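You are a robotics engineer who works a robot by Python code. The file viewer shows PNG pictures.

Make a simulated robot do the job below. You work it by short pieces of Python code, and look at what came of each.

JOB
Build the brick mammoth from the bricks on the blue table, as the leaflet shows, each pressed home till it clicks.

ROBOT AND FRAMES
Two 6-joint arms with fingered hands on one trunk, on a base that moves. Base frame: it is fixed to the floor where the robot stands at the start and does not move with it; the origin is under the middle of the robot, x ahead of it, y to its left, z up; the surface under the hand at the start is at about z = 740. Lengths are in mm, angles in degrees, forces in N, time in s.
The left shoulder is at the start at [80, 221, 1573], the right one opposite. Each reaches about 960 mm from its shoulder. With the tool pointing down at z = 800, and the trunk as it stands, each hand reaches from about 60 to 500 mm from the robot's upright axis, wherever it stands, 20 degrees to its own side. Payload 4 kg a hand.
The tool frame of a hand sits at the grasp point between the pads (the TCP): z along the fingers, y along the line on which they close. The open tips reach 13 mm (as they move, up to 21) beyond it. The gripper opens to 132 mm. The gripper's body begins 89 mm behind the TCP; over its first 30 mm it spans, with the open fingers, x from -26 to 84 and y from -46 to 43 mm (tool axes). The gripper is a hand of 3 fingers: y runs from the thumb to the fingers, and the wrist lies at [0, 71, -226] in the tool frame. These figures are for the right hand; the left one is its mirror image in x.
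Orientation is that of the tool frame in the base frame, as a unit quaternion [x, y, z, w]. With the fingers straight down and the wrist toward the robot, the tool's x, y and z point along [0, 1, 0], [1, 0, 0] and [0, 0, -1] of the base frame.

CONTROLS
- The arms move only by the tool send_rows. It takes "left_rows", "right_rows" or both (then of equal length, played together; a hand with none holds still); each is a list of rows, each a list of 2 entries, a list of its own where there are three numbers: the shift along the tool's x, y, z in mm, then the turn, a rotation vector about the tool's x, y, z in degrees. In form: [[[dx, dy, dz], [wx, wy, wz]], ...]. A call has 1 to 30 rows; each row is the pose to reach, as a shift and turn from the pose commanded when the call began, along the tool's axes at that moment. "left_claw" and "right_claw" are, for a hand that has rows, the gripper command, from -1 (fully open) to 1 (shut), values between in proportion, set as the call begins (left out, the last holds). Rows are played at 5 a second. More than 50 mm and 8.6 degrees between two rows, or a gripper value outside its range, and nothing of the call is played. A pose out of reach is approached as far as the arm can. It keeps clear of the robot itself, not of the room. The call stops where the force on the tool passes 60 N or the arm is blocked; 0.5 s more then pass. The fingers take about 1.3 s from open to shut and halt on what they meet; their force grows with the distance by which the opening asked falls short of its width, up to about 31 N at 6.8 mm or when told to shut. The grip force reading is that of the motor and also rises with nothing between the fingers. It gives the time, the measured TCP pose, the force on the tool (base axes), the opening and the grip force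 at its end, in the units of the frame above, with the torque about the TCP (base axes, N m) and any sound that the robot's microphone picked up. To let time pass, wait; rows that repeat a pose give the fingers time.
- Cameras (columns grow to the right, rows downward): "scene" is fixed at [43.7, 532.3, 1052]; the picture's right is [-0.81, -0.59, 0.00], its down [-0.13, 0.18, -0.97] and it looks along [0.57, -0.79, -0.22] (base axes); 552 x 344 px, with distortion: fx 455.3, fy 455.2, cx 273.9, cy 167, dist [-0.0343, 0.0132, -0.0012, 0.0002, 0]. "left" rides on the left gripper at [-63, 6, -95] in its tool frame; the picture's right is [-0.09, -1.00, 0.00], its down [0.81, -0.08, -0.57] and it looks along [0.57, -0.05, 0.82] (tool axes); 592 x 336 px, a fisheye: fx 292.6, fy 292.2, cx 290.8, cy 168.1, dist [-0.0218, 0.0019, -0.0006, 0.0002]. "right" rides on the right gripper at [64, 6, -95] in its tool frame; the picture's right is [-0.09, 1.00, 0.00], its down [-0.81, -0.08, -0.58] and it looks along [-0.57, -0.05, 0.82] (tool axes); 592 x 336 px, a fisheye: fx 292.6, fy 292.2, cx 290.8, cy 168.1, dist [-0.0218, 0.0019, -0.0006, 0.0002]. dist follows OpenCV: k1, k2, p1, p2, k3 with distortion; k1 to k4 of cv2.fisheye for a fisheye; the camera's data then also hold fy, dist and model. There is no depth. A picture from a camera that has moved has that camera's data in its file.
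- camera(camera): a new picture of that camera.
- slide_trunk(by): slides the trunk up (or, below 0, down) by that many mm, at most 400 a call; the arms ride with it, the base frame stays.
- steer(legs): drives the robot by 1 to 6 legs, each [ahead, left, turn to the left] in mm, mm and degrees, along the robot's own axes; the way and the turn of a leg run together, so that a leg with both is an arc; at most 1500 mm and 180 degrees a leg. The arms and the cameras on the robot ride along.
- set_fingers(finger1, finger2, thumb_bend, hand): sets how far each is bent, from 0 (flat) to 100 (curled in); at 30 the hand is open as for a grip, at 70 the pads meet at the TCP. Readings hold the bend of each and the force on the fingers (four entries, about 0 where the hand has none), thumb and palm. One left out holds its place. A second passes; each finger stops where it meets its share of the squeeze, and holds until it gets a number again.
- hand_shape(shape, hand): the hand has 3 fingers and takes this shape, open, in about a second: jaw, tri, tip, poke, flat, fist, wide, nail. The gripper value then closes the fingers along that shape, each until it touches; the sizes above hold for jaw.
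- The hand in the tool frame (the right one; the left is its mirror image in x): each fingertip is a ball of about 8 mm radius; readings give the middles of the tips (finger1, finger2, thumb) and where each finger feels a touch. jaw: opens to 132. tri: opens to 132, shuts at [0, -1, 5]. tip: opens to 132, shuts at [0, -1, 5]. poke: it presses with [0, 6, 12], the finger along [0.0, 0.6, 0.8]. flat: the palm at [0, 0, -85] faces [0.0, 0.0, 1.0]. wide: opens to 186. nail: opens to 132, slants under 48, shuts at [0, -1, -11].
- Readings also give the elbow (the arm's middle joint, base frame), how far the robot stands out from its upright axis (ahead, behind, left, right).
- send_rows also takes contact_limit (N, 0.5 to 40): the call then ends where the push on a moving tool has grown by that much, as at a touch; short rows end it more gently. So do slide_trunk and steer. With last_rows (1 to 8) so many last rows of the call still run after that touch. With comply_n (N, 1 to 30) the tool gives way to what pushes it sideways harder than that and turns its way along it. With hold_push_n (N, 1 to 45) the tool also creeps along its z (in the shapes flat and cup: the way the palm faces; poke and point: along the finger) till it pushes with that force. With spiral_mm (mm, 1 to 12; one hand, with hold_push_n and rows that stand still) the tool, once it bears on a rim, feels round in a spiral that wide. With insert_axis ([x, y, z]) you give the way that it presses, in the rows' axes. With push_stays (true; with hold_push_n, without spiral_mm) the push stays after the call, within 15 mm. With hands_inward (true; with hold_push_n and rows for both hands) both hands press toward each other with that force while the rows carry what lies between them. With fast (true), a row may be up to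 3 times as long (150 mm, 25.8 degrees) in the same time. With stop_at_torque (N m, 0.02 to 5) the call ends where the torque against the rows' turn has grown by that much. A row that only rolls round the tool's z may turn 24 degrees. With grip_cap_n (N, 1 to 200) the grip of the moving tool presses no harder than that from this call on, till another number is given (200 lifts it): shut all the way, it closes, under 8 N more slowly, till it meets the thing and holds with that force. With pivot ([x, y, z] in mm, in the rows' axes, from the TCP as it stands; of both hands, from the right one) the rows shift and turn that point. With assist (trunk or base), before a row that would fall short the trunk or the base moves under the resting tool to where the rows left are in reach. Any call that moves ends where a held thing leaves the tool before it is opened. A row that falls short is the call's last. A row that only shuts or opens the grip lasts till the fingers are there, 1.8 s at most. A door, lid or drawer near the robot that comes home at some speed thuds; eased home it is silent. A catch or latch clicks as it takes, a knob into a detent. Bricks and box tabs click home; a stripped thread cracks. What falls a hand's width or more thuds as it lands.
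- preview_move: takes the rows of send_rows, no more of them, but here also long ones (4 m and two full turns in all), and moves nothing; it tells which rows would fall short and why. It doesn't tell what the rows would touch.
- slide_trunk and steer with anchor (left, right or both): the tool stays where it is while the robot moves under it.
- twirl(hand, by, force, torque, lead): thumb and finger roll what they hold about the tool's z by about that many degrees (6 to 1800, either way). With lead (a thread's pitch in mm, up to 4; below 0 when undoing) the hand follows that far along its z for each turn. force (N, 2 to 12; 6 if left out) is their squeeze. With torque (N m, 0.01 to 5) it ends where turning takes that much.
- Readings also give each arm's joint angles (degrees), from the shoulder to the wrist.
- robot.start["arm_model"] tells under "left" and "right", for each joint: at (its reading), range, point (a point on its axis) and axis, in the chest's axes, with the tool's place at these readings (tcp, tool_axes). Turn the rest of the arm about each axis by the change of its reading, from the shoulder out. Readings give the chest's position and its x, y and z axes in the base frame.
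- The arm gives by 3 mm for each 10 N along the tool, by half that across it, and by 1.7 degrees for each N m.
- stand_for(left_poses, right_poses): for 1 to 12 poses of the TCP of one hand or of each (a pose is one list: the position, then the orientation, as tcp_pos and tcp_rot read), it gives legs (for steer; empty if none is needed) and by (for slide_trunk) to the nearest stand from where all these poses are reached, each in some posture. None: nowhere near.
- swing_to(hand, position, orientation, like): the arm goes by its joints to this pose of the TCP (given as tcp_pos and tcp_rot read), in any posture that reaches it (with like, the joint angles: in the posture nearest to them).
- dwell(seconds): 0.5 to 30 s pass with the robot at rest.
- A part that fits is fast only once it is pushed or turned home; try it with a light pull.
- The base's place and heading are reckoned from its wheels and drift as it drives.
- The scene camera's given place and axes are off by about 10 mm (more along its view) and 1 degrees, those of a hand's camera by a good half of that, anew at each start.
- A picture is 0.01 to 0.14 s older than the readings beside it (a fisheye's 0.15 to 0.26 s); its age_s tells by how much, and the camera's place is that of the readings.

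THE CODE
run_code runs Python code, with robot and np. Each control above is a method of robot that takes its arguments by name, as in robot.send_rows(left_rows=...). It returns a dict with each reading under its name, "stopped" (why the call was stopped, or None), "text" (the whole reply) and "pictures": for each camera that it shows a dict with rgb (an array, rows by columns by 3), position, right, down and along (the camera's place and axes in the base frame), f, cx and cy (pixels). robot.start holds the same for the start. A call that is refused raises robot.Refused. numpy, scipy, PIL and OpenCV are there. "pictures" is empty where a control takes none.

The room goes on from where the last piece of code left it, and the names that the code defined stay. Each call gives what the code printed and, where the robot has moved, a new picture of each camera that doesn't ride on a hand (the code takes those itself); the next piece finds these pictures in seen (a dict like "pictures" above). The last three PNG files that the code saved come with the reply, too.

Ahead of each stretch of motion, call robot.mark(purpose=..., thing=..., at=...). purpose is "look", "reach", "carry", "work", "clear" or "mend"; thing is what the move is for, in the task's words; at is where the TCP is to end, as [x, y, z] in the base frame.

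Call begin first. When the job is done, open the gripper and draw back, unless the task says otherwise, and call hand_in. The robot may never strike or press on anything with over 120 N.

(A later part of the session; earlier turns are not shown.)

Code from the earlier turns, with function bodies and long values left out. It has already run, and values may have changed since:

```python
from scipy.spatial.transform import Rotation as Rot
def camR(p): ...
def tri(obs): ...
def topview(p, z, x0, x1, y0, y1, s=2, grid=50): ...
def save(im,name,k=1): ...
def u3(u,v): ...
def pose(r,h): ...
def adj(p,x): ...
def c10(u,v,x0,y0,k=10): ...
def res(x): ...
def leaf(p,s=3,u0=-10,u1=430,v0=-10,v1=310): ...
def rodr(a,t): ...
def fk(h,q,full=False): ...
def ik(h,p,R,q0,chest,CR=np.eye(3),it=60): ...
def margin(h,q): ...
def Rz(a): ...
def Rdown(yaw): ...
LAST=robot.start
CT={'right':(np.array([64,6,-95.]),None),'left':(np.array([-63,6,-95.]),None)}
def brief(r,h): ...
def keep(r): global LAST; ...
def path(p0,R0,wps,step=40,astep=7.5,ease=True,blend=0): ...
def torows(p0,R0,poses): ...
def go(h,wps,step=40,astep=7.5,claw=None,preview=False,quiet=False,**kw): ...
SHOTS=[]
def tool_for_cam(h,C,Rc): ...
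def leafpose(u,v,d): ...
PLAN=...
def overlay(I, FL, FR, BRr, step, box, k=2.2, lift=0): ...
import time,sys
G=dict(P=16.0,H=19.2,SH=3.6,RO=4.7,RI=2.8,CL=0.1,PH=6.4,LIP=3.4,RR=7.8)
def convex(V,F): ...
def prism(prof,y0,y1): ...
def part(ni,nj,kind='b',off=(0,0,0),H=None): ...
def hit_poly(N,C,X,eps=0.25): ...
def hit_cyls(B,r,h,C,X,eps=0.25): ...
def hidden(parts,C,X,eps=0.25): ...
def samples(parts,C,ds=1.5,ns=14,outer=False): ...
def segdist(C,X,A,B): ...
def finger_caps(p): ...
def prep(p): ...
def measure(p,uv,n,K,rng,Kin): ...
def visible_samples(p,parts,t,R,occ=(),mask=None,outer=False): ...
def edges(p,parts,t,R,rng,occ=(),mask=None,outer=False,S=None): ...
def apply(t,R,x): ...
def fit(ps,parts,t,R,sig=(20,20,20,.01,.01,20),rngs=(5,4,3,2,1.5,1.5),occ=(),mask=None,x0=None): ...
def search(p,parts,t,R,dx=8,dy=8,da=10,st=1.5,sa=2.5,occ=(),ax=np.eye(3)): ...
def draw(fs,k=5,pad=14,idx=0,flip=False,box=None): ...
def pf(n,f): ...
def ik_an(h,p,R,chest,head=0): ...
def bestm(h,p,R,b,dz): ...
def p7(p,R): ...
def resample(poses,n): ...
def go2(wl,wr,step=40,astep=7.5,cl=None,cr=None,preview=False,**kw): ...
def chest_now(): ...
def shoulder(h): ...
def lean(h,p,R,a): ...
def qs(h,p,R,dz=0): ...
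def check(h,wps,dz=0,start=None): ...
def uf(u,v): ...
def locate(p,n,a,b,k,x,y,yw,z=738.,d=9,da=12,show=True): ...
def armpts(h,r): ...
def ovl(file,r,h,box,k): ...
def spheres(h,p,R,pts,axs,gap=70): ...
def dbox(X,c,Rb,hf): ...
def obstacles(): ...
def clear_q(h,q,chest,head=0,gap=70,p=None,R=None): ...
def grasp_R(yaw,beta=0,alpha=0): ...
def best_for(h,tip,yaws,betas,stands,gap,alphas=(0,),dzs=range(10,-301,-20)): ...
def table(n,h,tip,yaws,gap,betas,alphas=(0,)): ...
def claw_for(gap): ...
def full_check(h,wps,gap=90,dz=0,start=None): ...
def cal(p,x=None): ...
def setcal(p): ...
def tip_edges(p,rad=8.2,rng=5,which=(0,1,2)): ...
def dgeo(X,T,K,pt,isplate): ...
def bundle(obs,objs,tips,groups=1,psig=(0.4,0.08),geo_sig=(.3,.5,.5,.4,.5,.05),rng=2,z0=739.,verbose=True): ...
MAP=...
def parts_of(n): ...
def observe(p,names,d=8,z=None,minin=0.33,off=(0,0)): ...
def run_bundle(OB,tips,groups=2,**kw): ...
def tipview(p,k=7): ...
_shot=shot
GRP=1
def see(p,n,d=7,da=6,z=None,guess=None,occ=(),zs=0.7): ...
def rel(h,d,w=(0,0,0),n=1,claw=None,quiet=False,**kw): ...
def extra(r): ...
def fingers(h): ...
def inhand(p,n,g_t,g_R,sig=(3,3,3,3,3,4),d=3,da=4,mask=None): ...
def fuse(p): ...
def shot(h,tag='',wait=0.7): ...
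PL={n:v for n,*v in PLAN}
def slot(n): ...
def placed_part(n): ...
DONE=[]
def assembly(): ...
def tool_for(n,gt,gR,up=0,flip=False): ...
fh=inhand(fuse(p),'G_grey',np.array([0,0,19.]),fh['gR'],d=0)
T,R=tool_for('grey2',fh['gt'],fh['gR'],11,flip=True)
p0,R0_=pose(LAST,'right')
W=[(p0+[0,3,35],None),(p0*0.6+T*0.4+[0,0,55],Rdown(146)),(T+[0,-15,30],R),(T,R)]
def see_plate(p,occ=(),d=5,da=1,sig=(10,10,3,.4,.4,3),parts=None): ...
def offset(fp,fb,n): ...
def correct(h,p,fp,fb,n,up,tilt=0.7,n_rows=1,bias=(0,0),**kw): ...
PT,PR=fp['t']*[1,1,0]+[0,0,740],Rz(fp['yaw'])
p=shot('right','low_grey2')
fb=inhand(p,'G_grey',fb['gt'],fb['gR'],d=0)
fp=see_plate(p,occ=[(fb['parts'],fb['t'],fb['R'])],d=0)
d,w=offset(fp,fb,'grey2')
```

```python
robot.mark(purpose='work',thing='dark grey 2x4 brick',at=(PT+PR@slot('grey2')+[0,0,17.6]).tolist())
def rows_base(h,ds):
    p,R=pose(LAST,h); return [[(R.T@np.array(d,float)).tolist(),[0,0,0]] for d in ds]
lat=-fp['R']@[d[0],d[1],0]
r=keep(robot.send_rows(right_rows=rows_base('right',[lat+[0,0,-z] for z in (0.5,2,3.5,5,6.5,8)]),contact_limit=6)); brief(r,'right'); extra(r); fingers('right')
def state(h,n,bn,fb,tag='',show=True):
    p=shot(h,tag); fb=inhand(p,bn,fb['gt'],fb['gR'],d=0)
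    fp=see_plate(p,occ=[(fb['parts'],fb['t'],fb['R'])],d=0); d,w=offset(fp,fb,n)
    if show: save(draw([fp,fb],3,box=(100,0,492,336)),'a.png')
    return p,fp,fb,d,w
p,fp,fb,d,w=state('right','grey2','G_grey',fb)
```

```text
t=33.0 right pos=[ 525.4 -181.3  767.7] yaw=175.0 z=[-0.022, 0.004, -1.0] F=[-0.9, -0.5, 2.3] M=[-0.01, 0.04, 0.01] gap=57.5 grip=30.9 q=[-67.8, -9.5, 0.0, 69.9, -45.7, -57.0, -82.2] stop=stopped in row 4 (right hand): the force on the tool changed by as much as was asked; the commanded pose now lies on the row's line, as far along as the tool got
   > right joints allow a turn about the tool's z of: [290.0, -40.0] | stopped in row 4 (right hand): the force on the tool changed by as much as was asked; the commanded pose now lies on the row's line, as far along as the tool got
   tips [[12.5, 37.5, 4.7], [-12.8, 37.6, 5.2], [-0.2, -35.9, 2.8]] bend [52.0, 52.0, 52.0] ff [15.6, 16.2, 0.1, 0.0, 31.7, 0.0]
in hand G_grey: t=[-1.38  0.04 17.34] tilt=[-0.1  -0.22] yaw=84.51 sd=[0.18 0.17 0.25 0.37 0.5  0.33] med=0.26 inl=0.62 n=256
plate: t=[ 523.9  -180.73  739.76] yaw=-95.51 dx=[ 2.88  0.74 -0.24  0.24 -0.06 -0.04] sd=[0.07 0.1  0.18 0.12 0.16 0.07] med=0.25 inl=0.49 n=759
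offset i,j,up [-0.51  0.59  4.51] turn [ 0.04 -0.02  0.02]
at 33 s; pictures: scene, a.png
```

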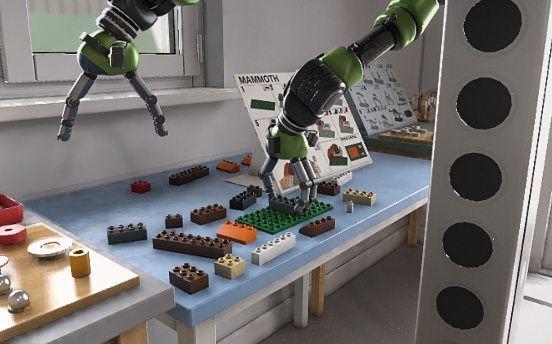

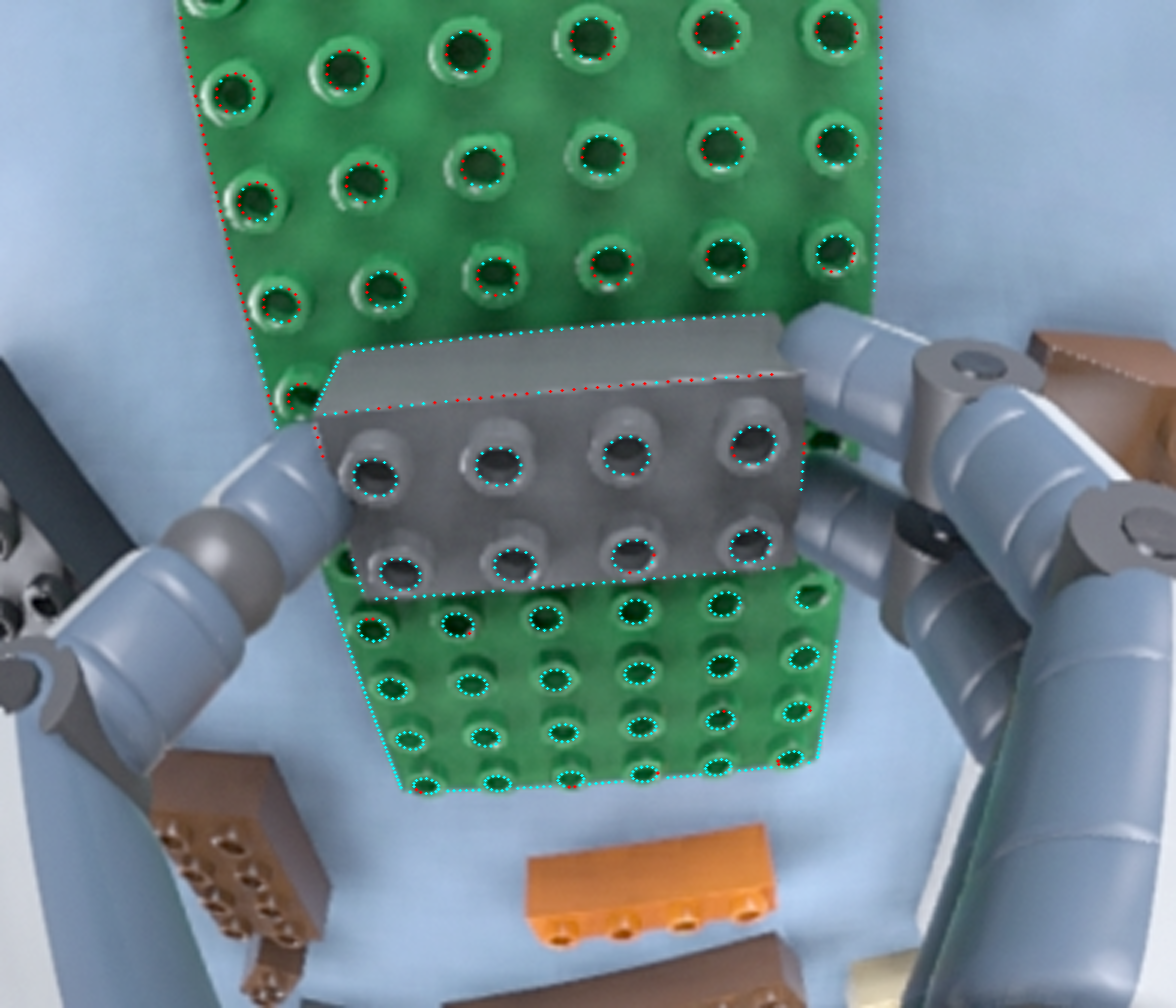

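```python
def see_plate(p,occ=(),d=4,da=0,sig=(10,10,3,.4,.4,3),parts=None):
    parts=parts or assembly(); t,R=search(p,parts,PT,PR,d,d,da,0.8,1,occ=occ)
    f=fit(p,parts,t,R,sig=sig,rngs=(5,4,3,2,1.5,1.5,1.5),occ=occ); pf('plate',f); return f
def state(h,n,bn,fb,tag='',show=True,p=None):
    p=p or shot(h,tag); fb=inhand(p,bn,fb['gt'],fb['gR'],d=0)
    fp=see_plate(p,occ=[(fb['parts'],fb['t'],fb['R'])]); d,w=offset(fp,fb,n)
    if show: save(draw([fp,fb],3,box=(100,0,492,336)),'a.png')
    return p,fp,fb,d,w
p,fp,fb,d,w=state('right','grey2','G_grey',fb,p=p)
for q in SHOTS[-3:]:
    f=see(q,'C_or',d=6,da=0,zs=.3)
```

```text
in hand G_grey: t=[-1.37  0.05 17.34] tilt=[-0.09 -0.21] yaw=84.51 sd=[0.18 0.17 0.25 0.37 0.5  0.33] med=0.26 inl=0.62 n=256
plate: t=[ 524.02 -180.78  739.88] yaw=-95.40 dx=[-0.21 -0.11 -0.12  0.18  0.02  0.07] sd=[0.04 0.07 0.11 0.08 0.14 0.04] med=0.20 inl=0.64 n=762
offset i,j,up [-0.53  0.46  4.39] turn [ 0.11  0.04 -0.09]
C_or: t=[527.05 -32.26 739.97] yaw=-88.13 dx=[-0.36  0.82 -0.03  0.01  0.    0.27] sd=[0.21 0.48 0.26 0.2  0.2  0.75] med=0.17 inl=0.68 n=202
C_or: t=[528.33 -31.72 739.77] yaw=-88.06 dx=[-0.08  1.36 -0.23  0.02  0.04  0.34] sd=[0.22 0.5  0.26 0.2  0.2  0.78] med=0.23 inl=0.66 n=200
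C_or: t=[528.84 -31.74 739.96] yaw=-88.30 dx=[-0.57  0.34 -0.04  0.01  0.01  0.1 ] sd=[0.21 0.5  0.26 0.2  0.2  0.78] med=0.17 inl=0.68 n=200
at 33 s; pictures: a.png
```

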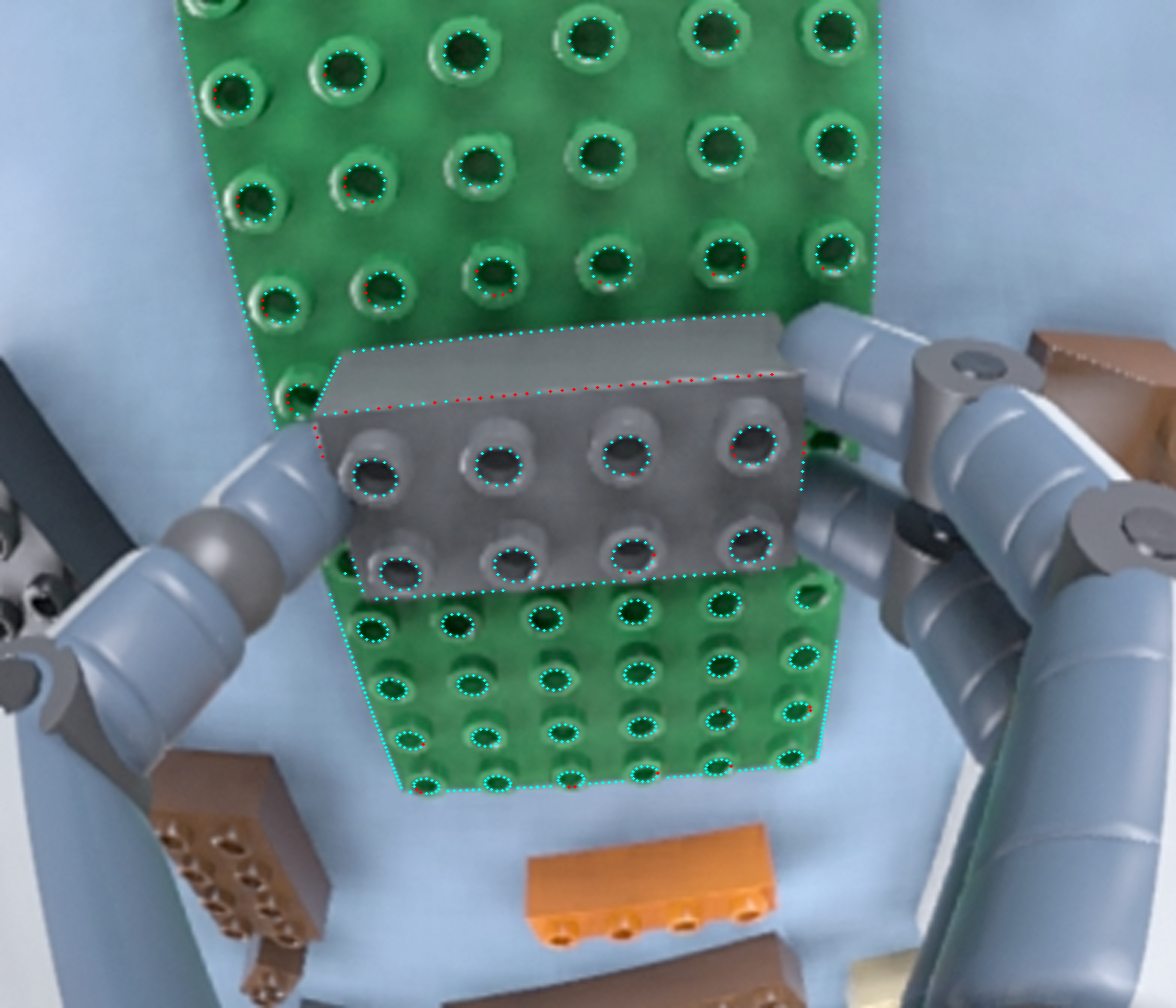

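```python
def press(h,F=30,sp=2,n=3):
    p,R=pose(LAST,h); kw=dict(hold_push_n=F,insert_axis=(R.T@[0,0,-1.]).tolist())
    if sp: kw['spiral_mm']=sp
    r=keep(robot.send_rows(**{h+'_rows':[[[0,0,0],[0,0,0]]]*n},**kw)); brief(r,h); extra(r); fingers(h); return r
r=press('right',30,2)
p,fp,fb,d,w=state('right','grey2','G_grey',fb)
```

```text
t=49.9 right pos=[ 521.9 -181.7  766.8] yaw=175.0 z=[-0.015, 0.002, -1.0] F=[0.8, -1.4, 2.2] M=[-0.04, -0.09, -0.01] gap=56.9 grip=31.3 q=[-68.3, -9.4, 0.0, 69.6, -46.0, -57.2, -81.4] stop=None
   > right joints allow a turn about the tool's z of: [290.0, -40.0] | the right tool went since the first touch: [-1.0, 0.1, -0.1]
   tips [[11.8, 36.9, 5.5], [-12.8, 37.6, 5.2], [0.2, -37.6, 4.4]] bend [53.0, 53.0, 52.0] ff [16.1, 15.8, 0.0, 0.0, 33.0, 0.1]
in hand G_grey: t=[-1.28 -0.61 16.91] tilt=[ 0.12 -0.18] yaw=84.64 sd=[0.18 0.17 0.25 0.38 0.51 0.33] med=0.28 inl=0.61 n=260
plate: t=[ 523.01 -180.62  739.32] yaw=-95.53 dx=[ 0.38  0.86 -0.68  0.09  0.04 -0.05] sd=[0.04 0.07 0.11 0.08 0.14 0.04] med=0.18 inl=0.63 n=768
offset i,j,up [-0.02 -0.09  3.62] turn [-0.09  0.08  0.17]
at 50 s; pictures: scene, a.png
```

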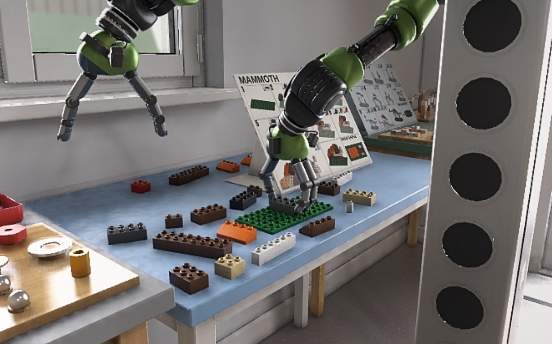

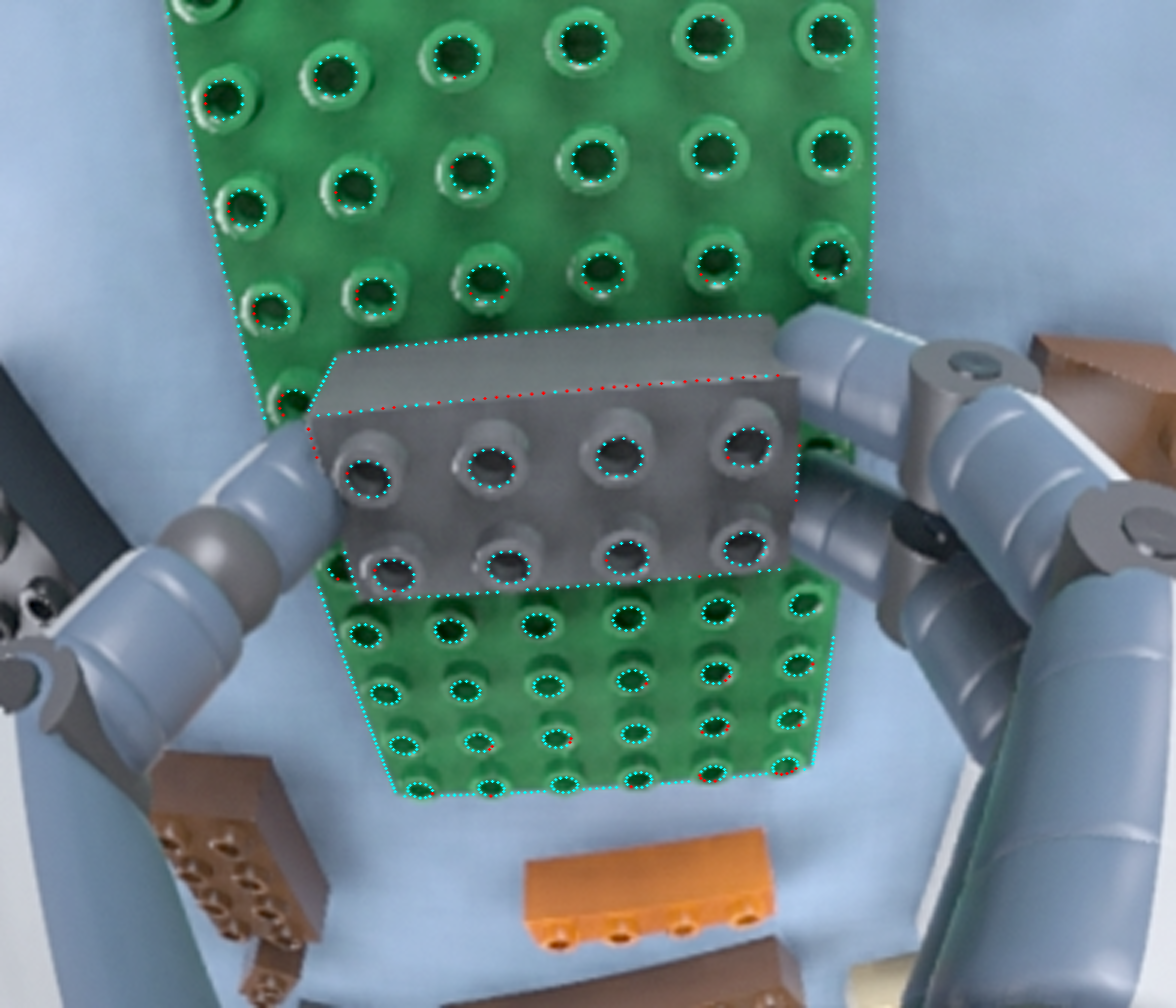

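```python
r=press('right',28,0,n=8); print(r['text'][-500:]); print([k for k in r.keys() if not k.startswith(('left','right'))])
p,fp,fb,d,w=state('right','grey2','G_grey',fb)
```

```text
t=51.6 right pos=[ 522.6 -180.5  763.2] yaw=174.9 z=[-0.014, 0.003, -1.0] F=[-1.3, -5.0, 28.9] M=[-0.01, -0.02, -0.06] gap=57.3 grip=30.7 q=[-68.3, -8.8, 0.0, 68.3, -46.6, -56.7, -80.7] stop=None
   > right joints allow a turn about the tool's z of: [290.0, -40.0]
   tips [[11.8, 36.9, 5.5], [-12.8, 37.6, 5.2], [0.0, -35.4, 2.9]] bend [52.0, 53.0, 52.0] ff [20.0, 20.6, 0.1, 0.1, 39.8, 0.0]
, 2.9]]
right_touch: [[10.5, 33.4, 5.6], [-11.8, 33.0, 6.2], [-0.3, -33.6, 5.1]]
right_joint angles: [-68.3, -8.8, 0.0, 68.3, -46.6, -56.7, -80.7]
right_elbow: [354.0, -431.8, 1196.6]
right joints allow a turn about the tool's z of: [290.0, -40.0]
trunk travel left (down, up): [-826.0, 14.0]
robot x, y, heading: [278.2, -194.5, 0.3]
stands out: [449.0, 290.0, 360.0, 322.0]
chest position: [280.2, -193.5, 1572.7]
chest axes: [[1.0, 0.0049, 0.0003], [-0.0049, 1.0, 0.0003], [-0.0003, -0.0003, 1.0]]
['stopped', 'text', 't', 'trunk travel left (down, up)', 'robot x, y, heading', 'stands out', 'chest position', 'chest axes', 'pictures']
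in hand G_grey: t=[-1.16 -0.09 16.12] tilt=[-0.39 -0.04] yaw=84.41 sd=[0.18 0.17 0.24 0.38 0.52 0.34] med=0.24 inl=0.61 n=257
plate: t=[ 522.65 -179.25  738.95] yaw=-95.62 dx=[ 0.02  0.62 -1.05  0.14  0.04 -0.14] sd=[0.04 0.07 0.11 0.08 0.14 0.04] med=0.21 inl=0.63 n=767
offset i,j,up [-0.11  0.05  1.57] turn [ 0.44 -0.06  0.03]
at 52 s; pictures: scene, a.png
```

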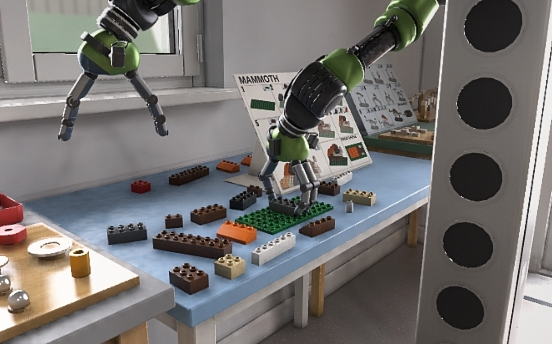

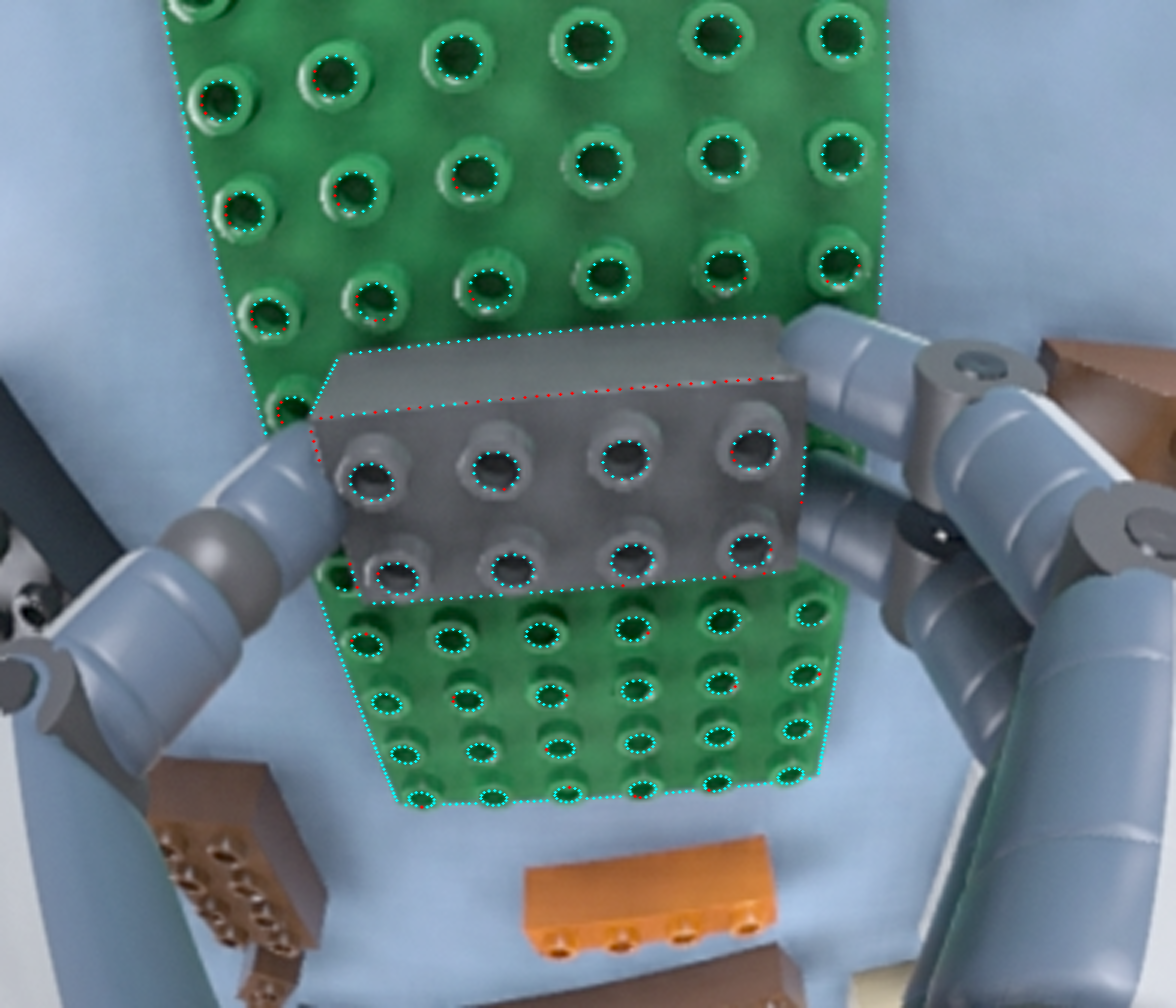

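```python
def fingers(h): print('   tips',LAST[h+'_fingertips'],'bend',LAST[h+'_bend'],'ff',LAST[h+'_finger forces'],'touch',LAST.get(h+'_touch'))
def extra(r):
    L=[l for l in r['text'].split('\n') if not l.startswith(('left_','right_','t:','trunk','robot x','stands','chest','right joints allow','left joints allow'))]
    if L: print('   >',' | '.join(L))
r=press('right',42,0,n=6)
p,fp,fb,d,w=state('right','grey2','G_grey',fb)
```

```text
t=53.2 right pos=[ 522.8 -180.4  762.9] yaw=175.1 z=[-0.013, 0.005, -1.0] F=[0.2, -7.8, 42.6] M=[-0.08, 0.08, -0.03] gap=57.8 grip=31.1 q=[-68.1, -8.7, 0.0, 68.1, -46.5, -56.5, -80.8] stop=None
   tips [[11.7, 37.8, 6.0], [-12.8, 37.6, 5.2], [0.0, -35.4, 2.9]] bend [52.0, 52.0, 51.0] ff [24.2, 25.1, 0.0, 0.1, 44.6, 0.1] touch [[11.4, 33.6, 6.5], [-11.2, 34.3, 7.7], [-0.3, -34.3, 6.4]]
in hand G_grey: t=[-1.14  0.06 15.92] tilt=[-0.56 -0.05] yaw=84.46 sd=[0.18 0.17 0.25 0.38 0.53 0.34] med=0.29 inl=0.61 n=257
plate: t=[ 522.73 -179.14  738.93] yaw=-95.55 dx=[ 0.1   0.74 -1.07  0.14 -0.02 -0.07] sd=[0.04 0.07 0.11 0.08 0.14 0.04] med=0.21 inl=0.63 n=766
offset i,j,up [-0.1   0.05  1.51] turn [ 0.55 -0.04  0.  ]
at 53 s; pictures: scene, a.png
```

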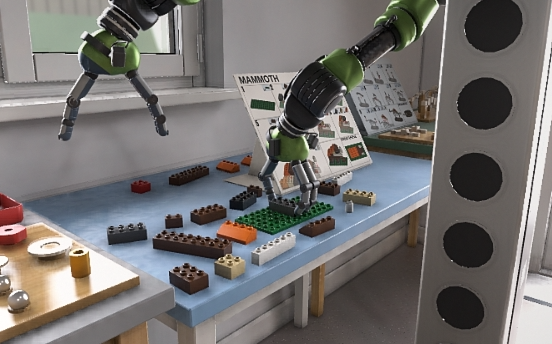

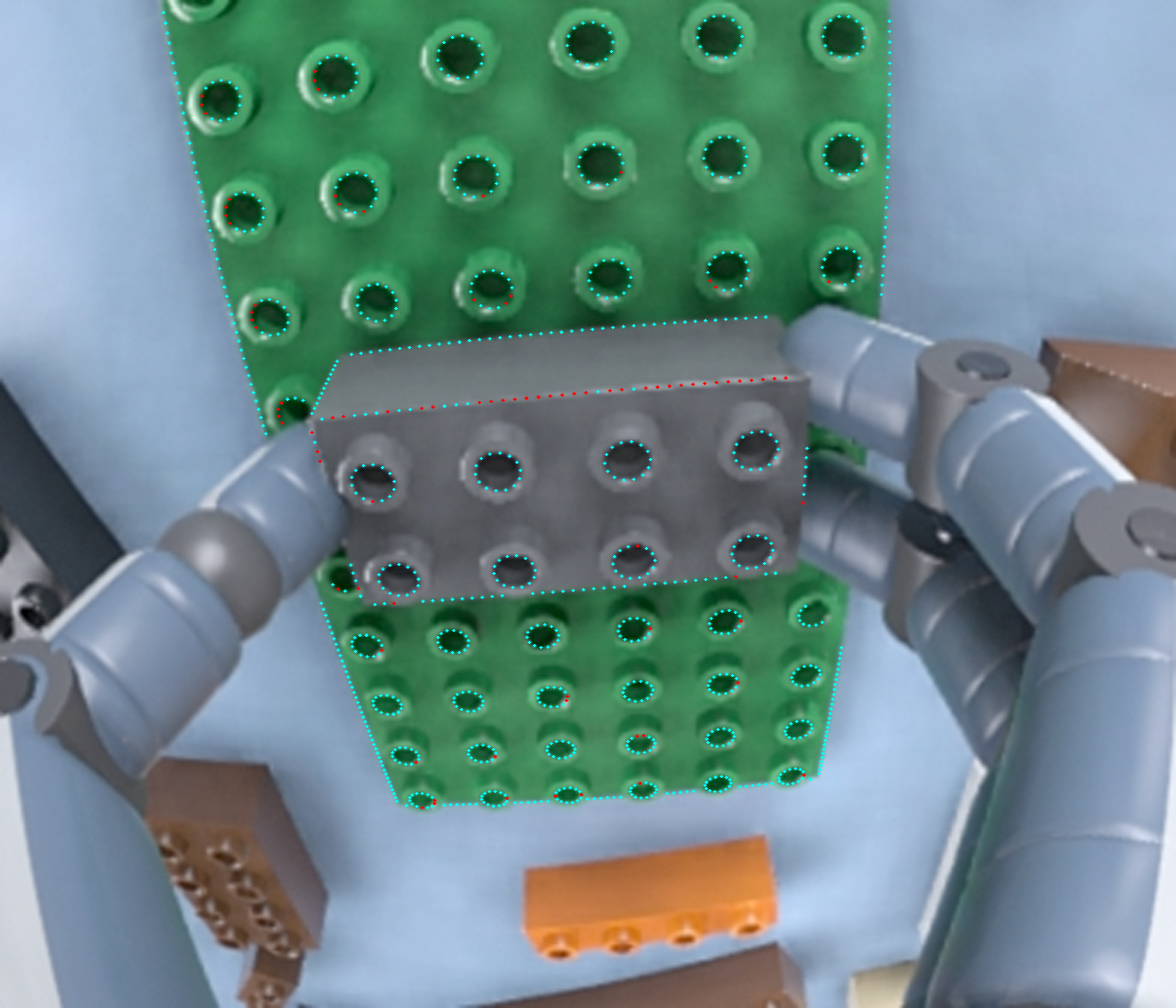

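```python
r=keep(robot.dwell(seconds=0.5)); brief(r,'right'); extra(r); fingers('right')
```

```text
t=53.7 right pos=[ 522.8 -180.4  762.9] yaw=175.1 z=[-0.013, 0.005, -1.0] F=[-0.9, -8.3, 42.0] M=[-0.07, 0.1, -0.04] gap=57.8 grip=31.0 q=[-68.1, -8.7, 0.0, 68.1, -46.5, -56.5, -80.8] stop=None
   tips [[11.6, 38.0, 4.6], [-12.8, 37.6, 5.2], [0.0, -35.4, 2.9]] bend [52.0, 52.0, 51.0] ff [24.3, 25.1, 0.0, 0.0, 44.7, 0.0] touch [[11.0, 33.6, 7.0], [-11.0, 33.8, 7.1], [-0.3, -34.1, 6.3]]
at 54 s; pictures: scene
```

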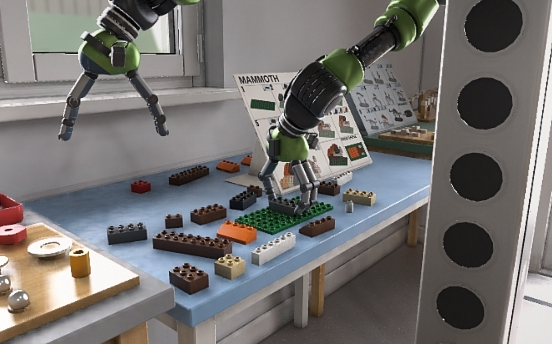

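```python
robot.mark(purpose='mend',thing='dark grey 2x4 brick',at=[522.5,-180.5,767])
r=rel('right',[0,0,11.5],n=2)
if abs(LAST['right_ft_force'][2])>6: rel('right',[0,0,0.3*(LAST['right_ft_force'][2]-1)])
rel('right',[0,0,0],claw=claw_for(70)); rel('right',[0,0,4.5]); rel('right',[0,0,0],claw=1); fingers('right')
fb['gt']=fb['gt']+[0,0,4]
p,fp,fb,d,w=state('right','grey2','G_grey',fb)
```

```text
t=54.6 right pos=[ 522.6 -180.5  763.3] yaw=175.1 z=[-0.014, 0.003, -1.0] F=[2.4, -1.8, 10.9] M=[-0.01, 0.01, -0.01] gap=57.8 grip=30.7 q=[-68.2, -9.1, 0.0, 68.7, -46.3, -56.8, -81.0] stop=None
t=55.3 right pos=[ 521.5 -182.8  765.1] yaw=175.1 z=[-0.018, 0.002, -1.0] F=[0.4, 0.3, 0.3] M=[-0.03, 0.02, -0.02] gap=57.7 grip=31.3 q=[-68.2, -9.3, 0.0, 69.0, -46.1, -56.9, -81.2] stop=None
t=56.4 right pos=[ 522.  -182.6  765. ] yaw=175.1 z=[-0.017, 0.004, -1.0] F=[0.0, 0.4, -0.3] M=[0.04, 0.01, 0.0] gap=69.8 grip=0.1 q=[-68.2, -9.2, 0.0, 68.8, -46.1, -56.8, -81.1] stop=None
t=57.0 right pos=[ 521.4 -180.3  767.4] yaw=175.1 z=[-0.017, 0.004, -1.0] F=[-0.1, 0.2, -1.4] M=[-0.02, 0.0, 0.01] gap=69.8 grip=0.0 q=[-68.4, -9.6, 0.0, 69.9, -45.8, -57.4, -81.6] stop=None
t=58.2 right pos=[ 521.5 -180.2  767.4] yaw=175.1 z=[-0.018, 0.005, -1.0] F=[-0.1, -0.5, -0.3] M=[0.01, -0.01, 0.02] gap=57.9 grip=31.0 q=[-68.4, -9.6, 0.0, 69.9, -45.7, -57.4, -81.7] stop=None
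   tips [[12.1, 38.3, 5.0], [-12.5, 38.1, 5.2], [0.5, -35.7, 3.4]] bend [52.0, 52.0, 52.0] ff [15.4, 15.4, 0.0, 0.0, 30.7, 0.0] touch [[12.2, 32.5, 3.9], [-10.7, 32.8, 5.1], [-0.4, -30.3, 3.4]]
in hand G_grey: t=[-0.88 -0.09 19.85] tilt=[-0.74 -0.17] yaw=84.82 sd=[0.17 0.16 0.24 0.38 0.5  0.32] med=0.25 inl=0.61 n=262
plate: t=[ 521.61 -179.96  739.55] yaw=-95.42 dx=[-0.22 -0.09 -0.45  0.2  -0.39  0.05] sd=[0.04 0.07 0.11 0.08 0.14 0.04] med=0.20 inl=0.63 n=765
offset i,j,up [-0.06 -0.02  1.58] turn [ 0.36 -0.01  0.24]
at 58 s; pictures: scene, a.png
```

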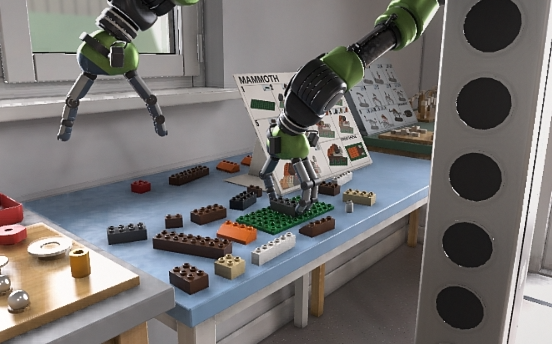

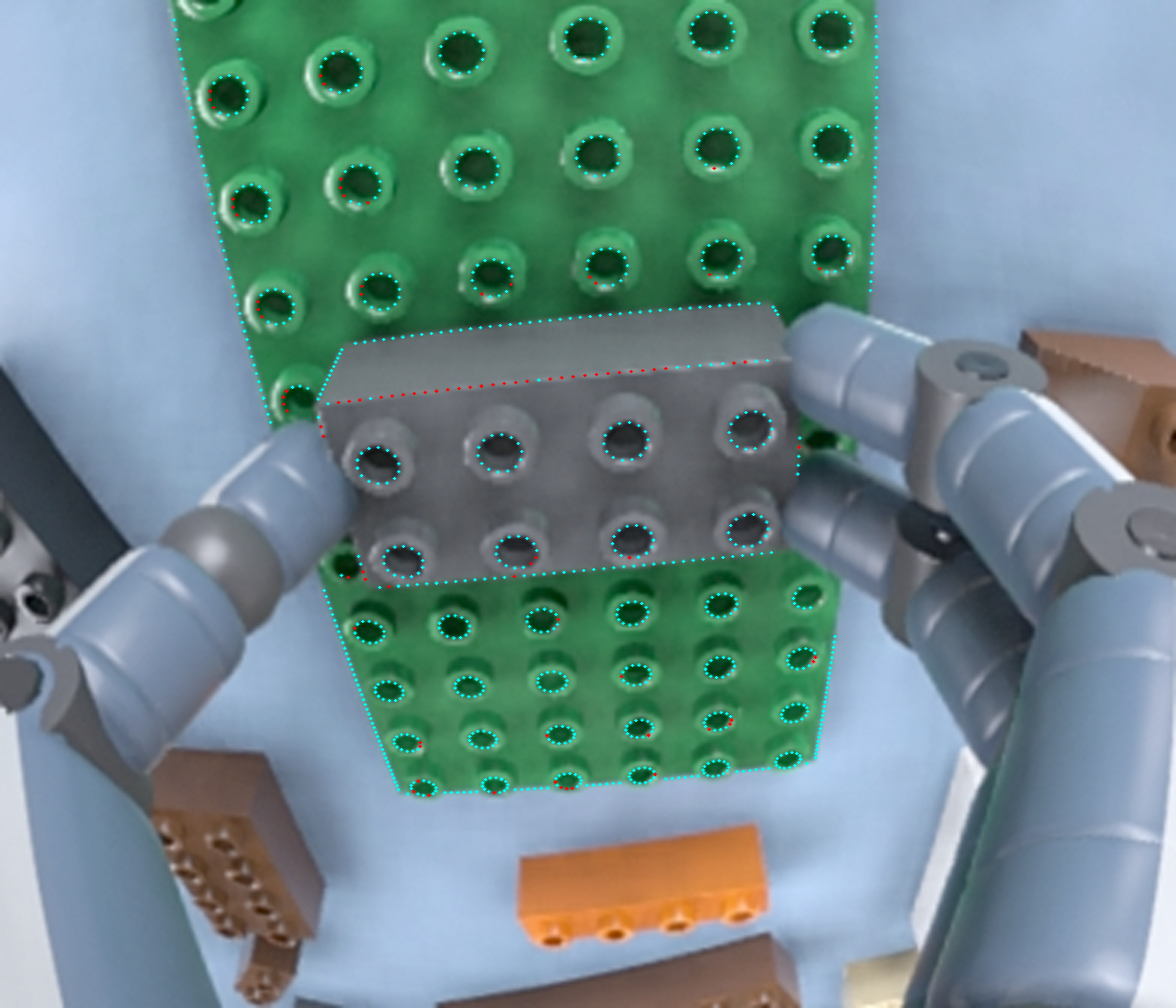

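```python
robot.mark(purpose='work',thing='dark grey 2x4 brick',at=[521.5,-180.3,765])
r=press('right',36,0,n=7)
p,fp,fb,d,w=state('right','grey2','G_grey',fb)
```

```text
t=59.8 right pos=[ 521.5 -181.   763.9] yaw=175.1 z=[-0.02, 0.007, -1.0] F=[-2.3, -7.6, 34.9] M=[0.02, 0.28, -0.05] gap=57.9 grip=31.0 q=[-68.0, -8.8, 0.0, 68.4, -45.9, -56.5, -81.5] stop=None
   > heard: click
   tips [[11.9, 38.0, 4.1], [-11.9, 38.2, 4.1], [0.5, -35.7, 3.4]] bend [52.0, 52.0, 51.0] ff [18.0, 18.1, 0.1, 0.0, 38.5, 0.1] touch [[11.6, 32.7, 4.4], [-11.1, 32.3, 3.7], [-0.1, -32.1, 4.5]]
in hand G_grey: t=[-0.6   0.19 17.45] tilt=[-0.27 -0.2 ] yaw=84.66 sd=[0.17 0.17 0.24 0.39 0.5  0.33] med=0.25 inl=0.62 n=258
plate: t=[ 520.75 -180.23  739.76] yaw=-95.36 dx=[-0.28  0.44 -0.24  0.18 -0.02  0.12] sd=[0.04 0.07 0.1  0.08 0.14 0.04] med=0.19 inl=0.64 n=768
offset i,j,up [-0.11  0.09  0.44] turn [0.25 0.04 0.02]
at 60 s; pictures: scene, a.png
```

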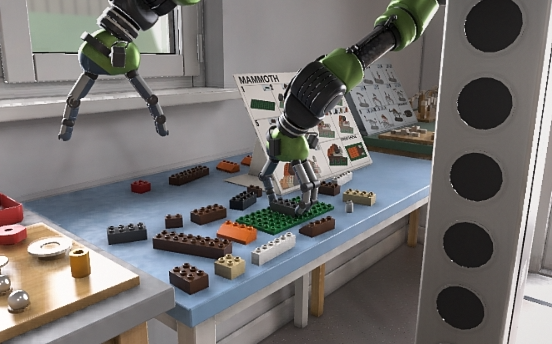

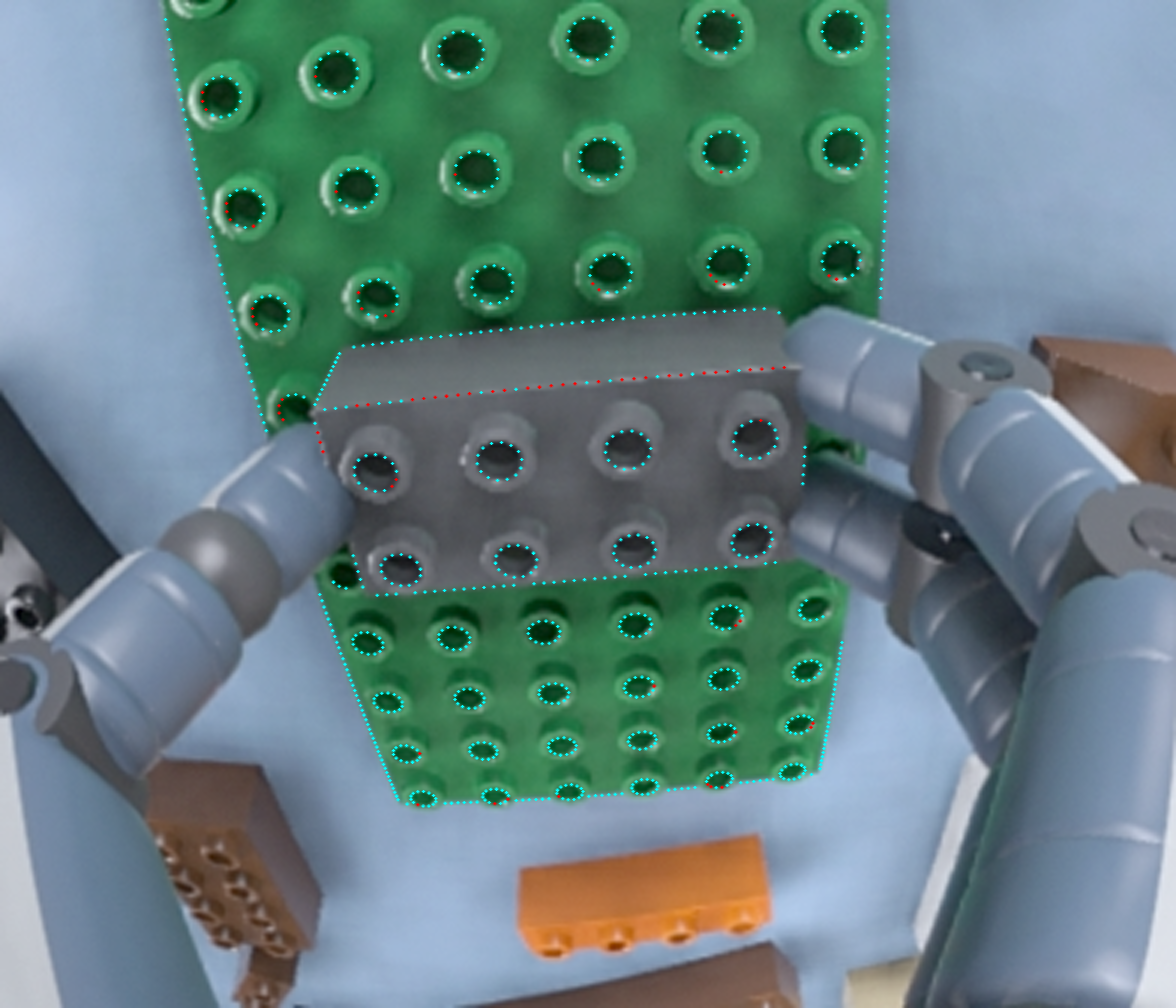

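```python
G.update(H=19.2,SH=4.4)
def unload(h,to=2.):
    F=np.array(LAST[h+'_ft_force'],float)
    if F[2]>to+2: rel(h,[0.1*F[0],0.1*F[1],0.36*(F[2]-to)],n=2)
DONE.append('grey2'); PT,PR=np.array([521.5,-180.3,739.5]),Rz(-95.4); ZT=739.5
robot.mark(purpose='clear',thing='dark grey 2x4 brick',at=[560,-470,1000])
unload('right')
p0,R0_=pose(LAST,'right')
W=[(p0+[0,0,4],None),(p0+[0,0,45],None),([520,-300,900],Rdown(150)),([560,-470,1000],Rdown(100))]
full_check('right',W)
rel('right',[0,0,0],claw=claw_for(80))
go('right',W[1:])
pJ=shot('left','far_J')
for n in ['J_grey','L_br12','A_br24']:
    x,y,yw=MAP[n]; f=see(pJ,n,guess=(x,y-3,yw),zs=3)
f=see_plate(pJ,d=6); save(draw(f,4,box=(0,0,592,336)),'a.png')
```

```text
t=60.7 right pos=[ 520.9 -181.5  765. ] yaw=175.1 z=[-0.025, 0.007, -1.0] F=[-0.8, 0.7, 5.7] M=[0.06, 0.31, 0.0] gap=58.0 grip=30.9 q=[-67.8, -9.3, 0.0, 69.3, -45.4, -56.7, -82.0] stop=None
right 40/88le 40/85le 43/71le 41/73le 38/70pr 35/56pr 33/51pr 30/50pr 28/51pr 25/52pr 23/56pr 22/64pr 21/68pr | last q [ -3. -30.   0. 126. -40. -90. -99.]
t=62.2 right pos=[ 521.1 -182.4  765.2] yaw=175.1 z=[-0.027, 0.003, -1.0] F=[-0.4, -0.7, 0.2] M=[-0.01, -0.01, 0.0] gap=80.1 grip=0.1 q=[-67.9, -9.3, 0.0, 69.2, -45.4, -56.6, -82.0] stop=None
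t=65.8 right pos=[ 558.9 -470.5  999.7] yaw=99.8 z=[0.008, -0.003, -1.0] F=[0.6, -0.6, -0.7] M=[-0.04, 0.02, 0.01] gap=79.3 grip=0.1 q=[-3.7, -31.3, 0.0, 126.4, -39.9, -89.8, -97.3] stop=None
J_grey: t=[674.03  84.15 738.49] yaw=-31.46 dx=[ 0.67 -0.43 -1.01  0.03  0.02  0.02] sd=[0.23 0.19 0.96 0.2  0.2  0.37] med=0.19 inl=0.67 n=302
L_br12: t=[654.18  -4.86 738.45] yaw=-39.07 dx=[-0.12 -0.57 -1.05  0.    0.    0.08] sd=[0.35 0.97 2.07 0.2  0.2  1.14] med=0.18 inl=0.67 n=154
A_br24: t=[630.05 -72.76 737.84] yaw=-8.89 dx=[-0.08 -1.23 -1.66 -0.02 -0.04  0.19] sd=[0.18 1.03 1.55 0.2  0.2  0.41] med=0.22 inl=0.58 n=272
plate: t=[ 520.92 -179.78  739.16] yaw=-95.62 dx=[-0.18  0.12 -0.34  0.17  0.08 -0.22] sd=[0.22 0.63 0.57 0.16 0.22 0.11] med=0.29 inl=0.49 n=1640
at 66 s; pictures: scene, a.png
```

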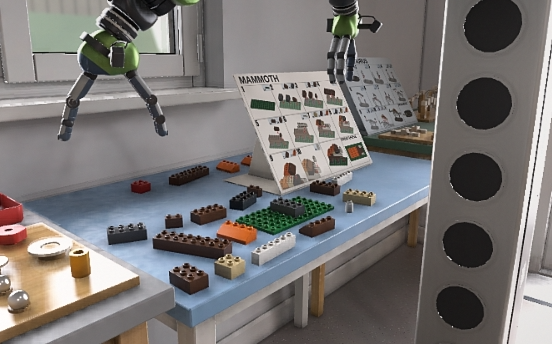

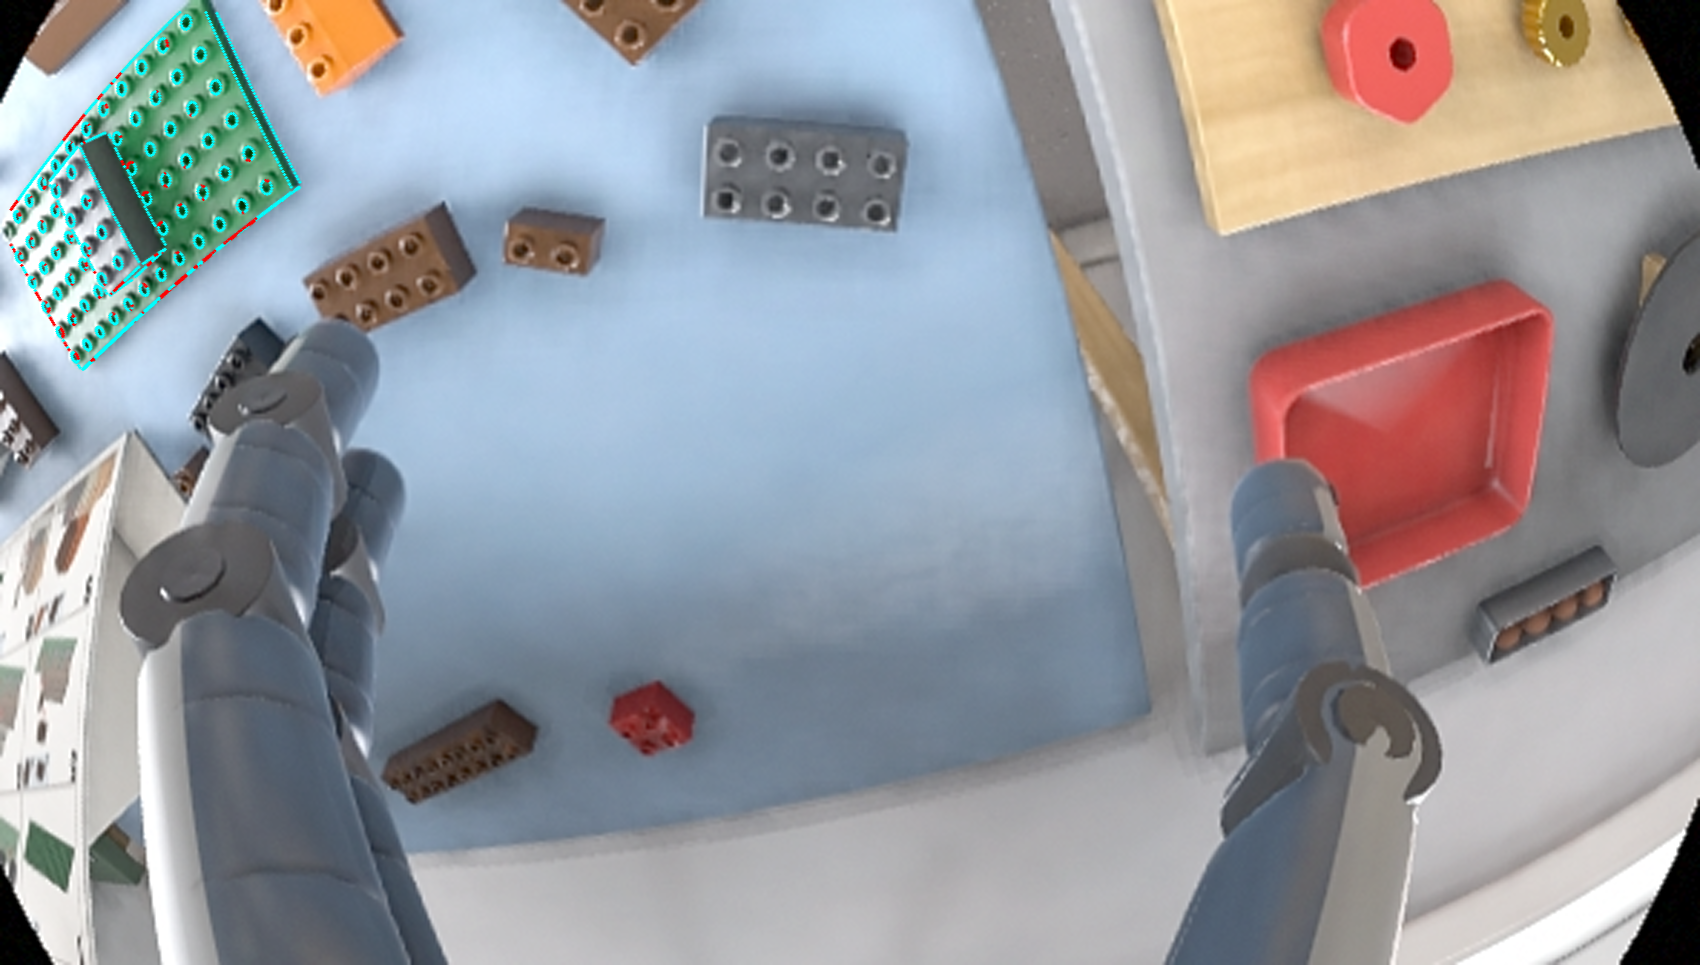

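```python
def brick_in_tool(p,f):
    tp,R=p['tcp']; gt=R.T@(f['t']-tp); gR=R.T@f['R']; print('brick in tool',gt); return gt,gR
f=see(pJ,'J_grey',guess=(674,84,-31.5)); MAP['J_grey']=(*f['t'][:2],f['yaw'])
T=np.array([f['t'][0],f['t'][1],ZT+20.5]); Rg=Rdown(f['yaw']-90)
W=[(T+[0,0,50],Rg),(T,Rg)]; full_check('left',W)
robot.mark(purpose='reach',thing='dark grey 2x4 brick',at=T.tolist())
go('left',W,step=35,claw=claw_for(84))
p=shot('left','preJ'); f2=see(p,'J_grey',d=4,da=2,zs=3); gt,gR=brick_in_tool(p,f2); fingers('left')
save(draw(f2,4,box=(100,0,492,336)),'a.png'); save(tipview(p),'b.png')
```

```text
J_grey: t=[673.89  84.24 739.19] yaw=-31.45 dx=[-0.11  0.24 -0.31  0.02  0.01  0.05] sd=[0.18 0.16 0.58 0.2  0.2  0.37] med=0.19 inl=0.67 n=302
left 46/125gr 52/92gr 54/66gr 56/46gr 59/36gr 60/34gr | last q [ -2.  -5.   0.  63. -49. -48. -89.]
t=68.0 left pos=[675.6  85.5 760.7] yaw=-121.3 z=[0.002, -0.001, -1.0] F=[-0.1, 0.6, 0.1] M=[0.02, 0.01, 0.01] gap=84.5 grip=0.0 q=[-1.0, -4.8, 0.0, 63.6, -48.7, -47.4, -89.9] stop=None
J_grey: t=[673.51  84.03 739.33] yaw=-31.32 dx=[-0.38 -0.22 -0.17 -0.01 -0.03  0.13] sd=[0.11 0.1  0.2  0.18 0.18 0.23] med=0.28 inl=0.52 n=294
brick in tool [-1.33  2.55 21.67]
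   tips [[-13.0, 48.7, 5.3], [11.9, 49.4, 5.9], [-0.1, -50.3, 4.5]] bend [45.0, 45.0, 45.0] ff [0.1, 0.1, 0.1, 0.0, 0.1, 0.1] touch None
at 68 s; pictures: scene, a.png, b.png
```

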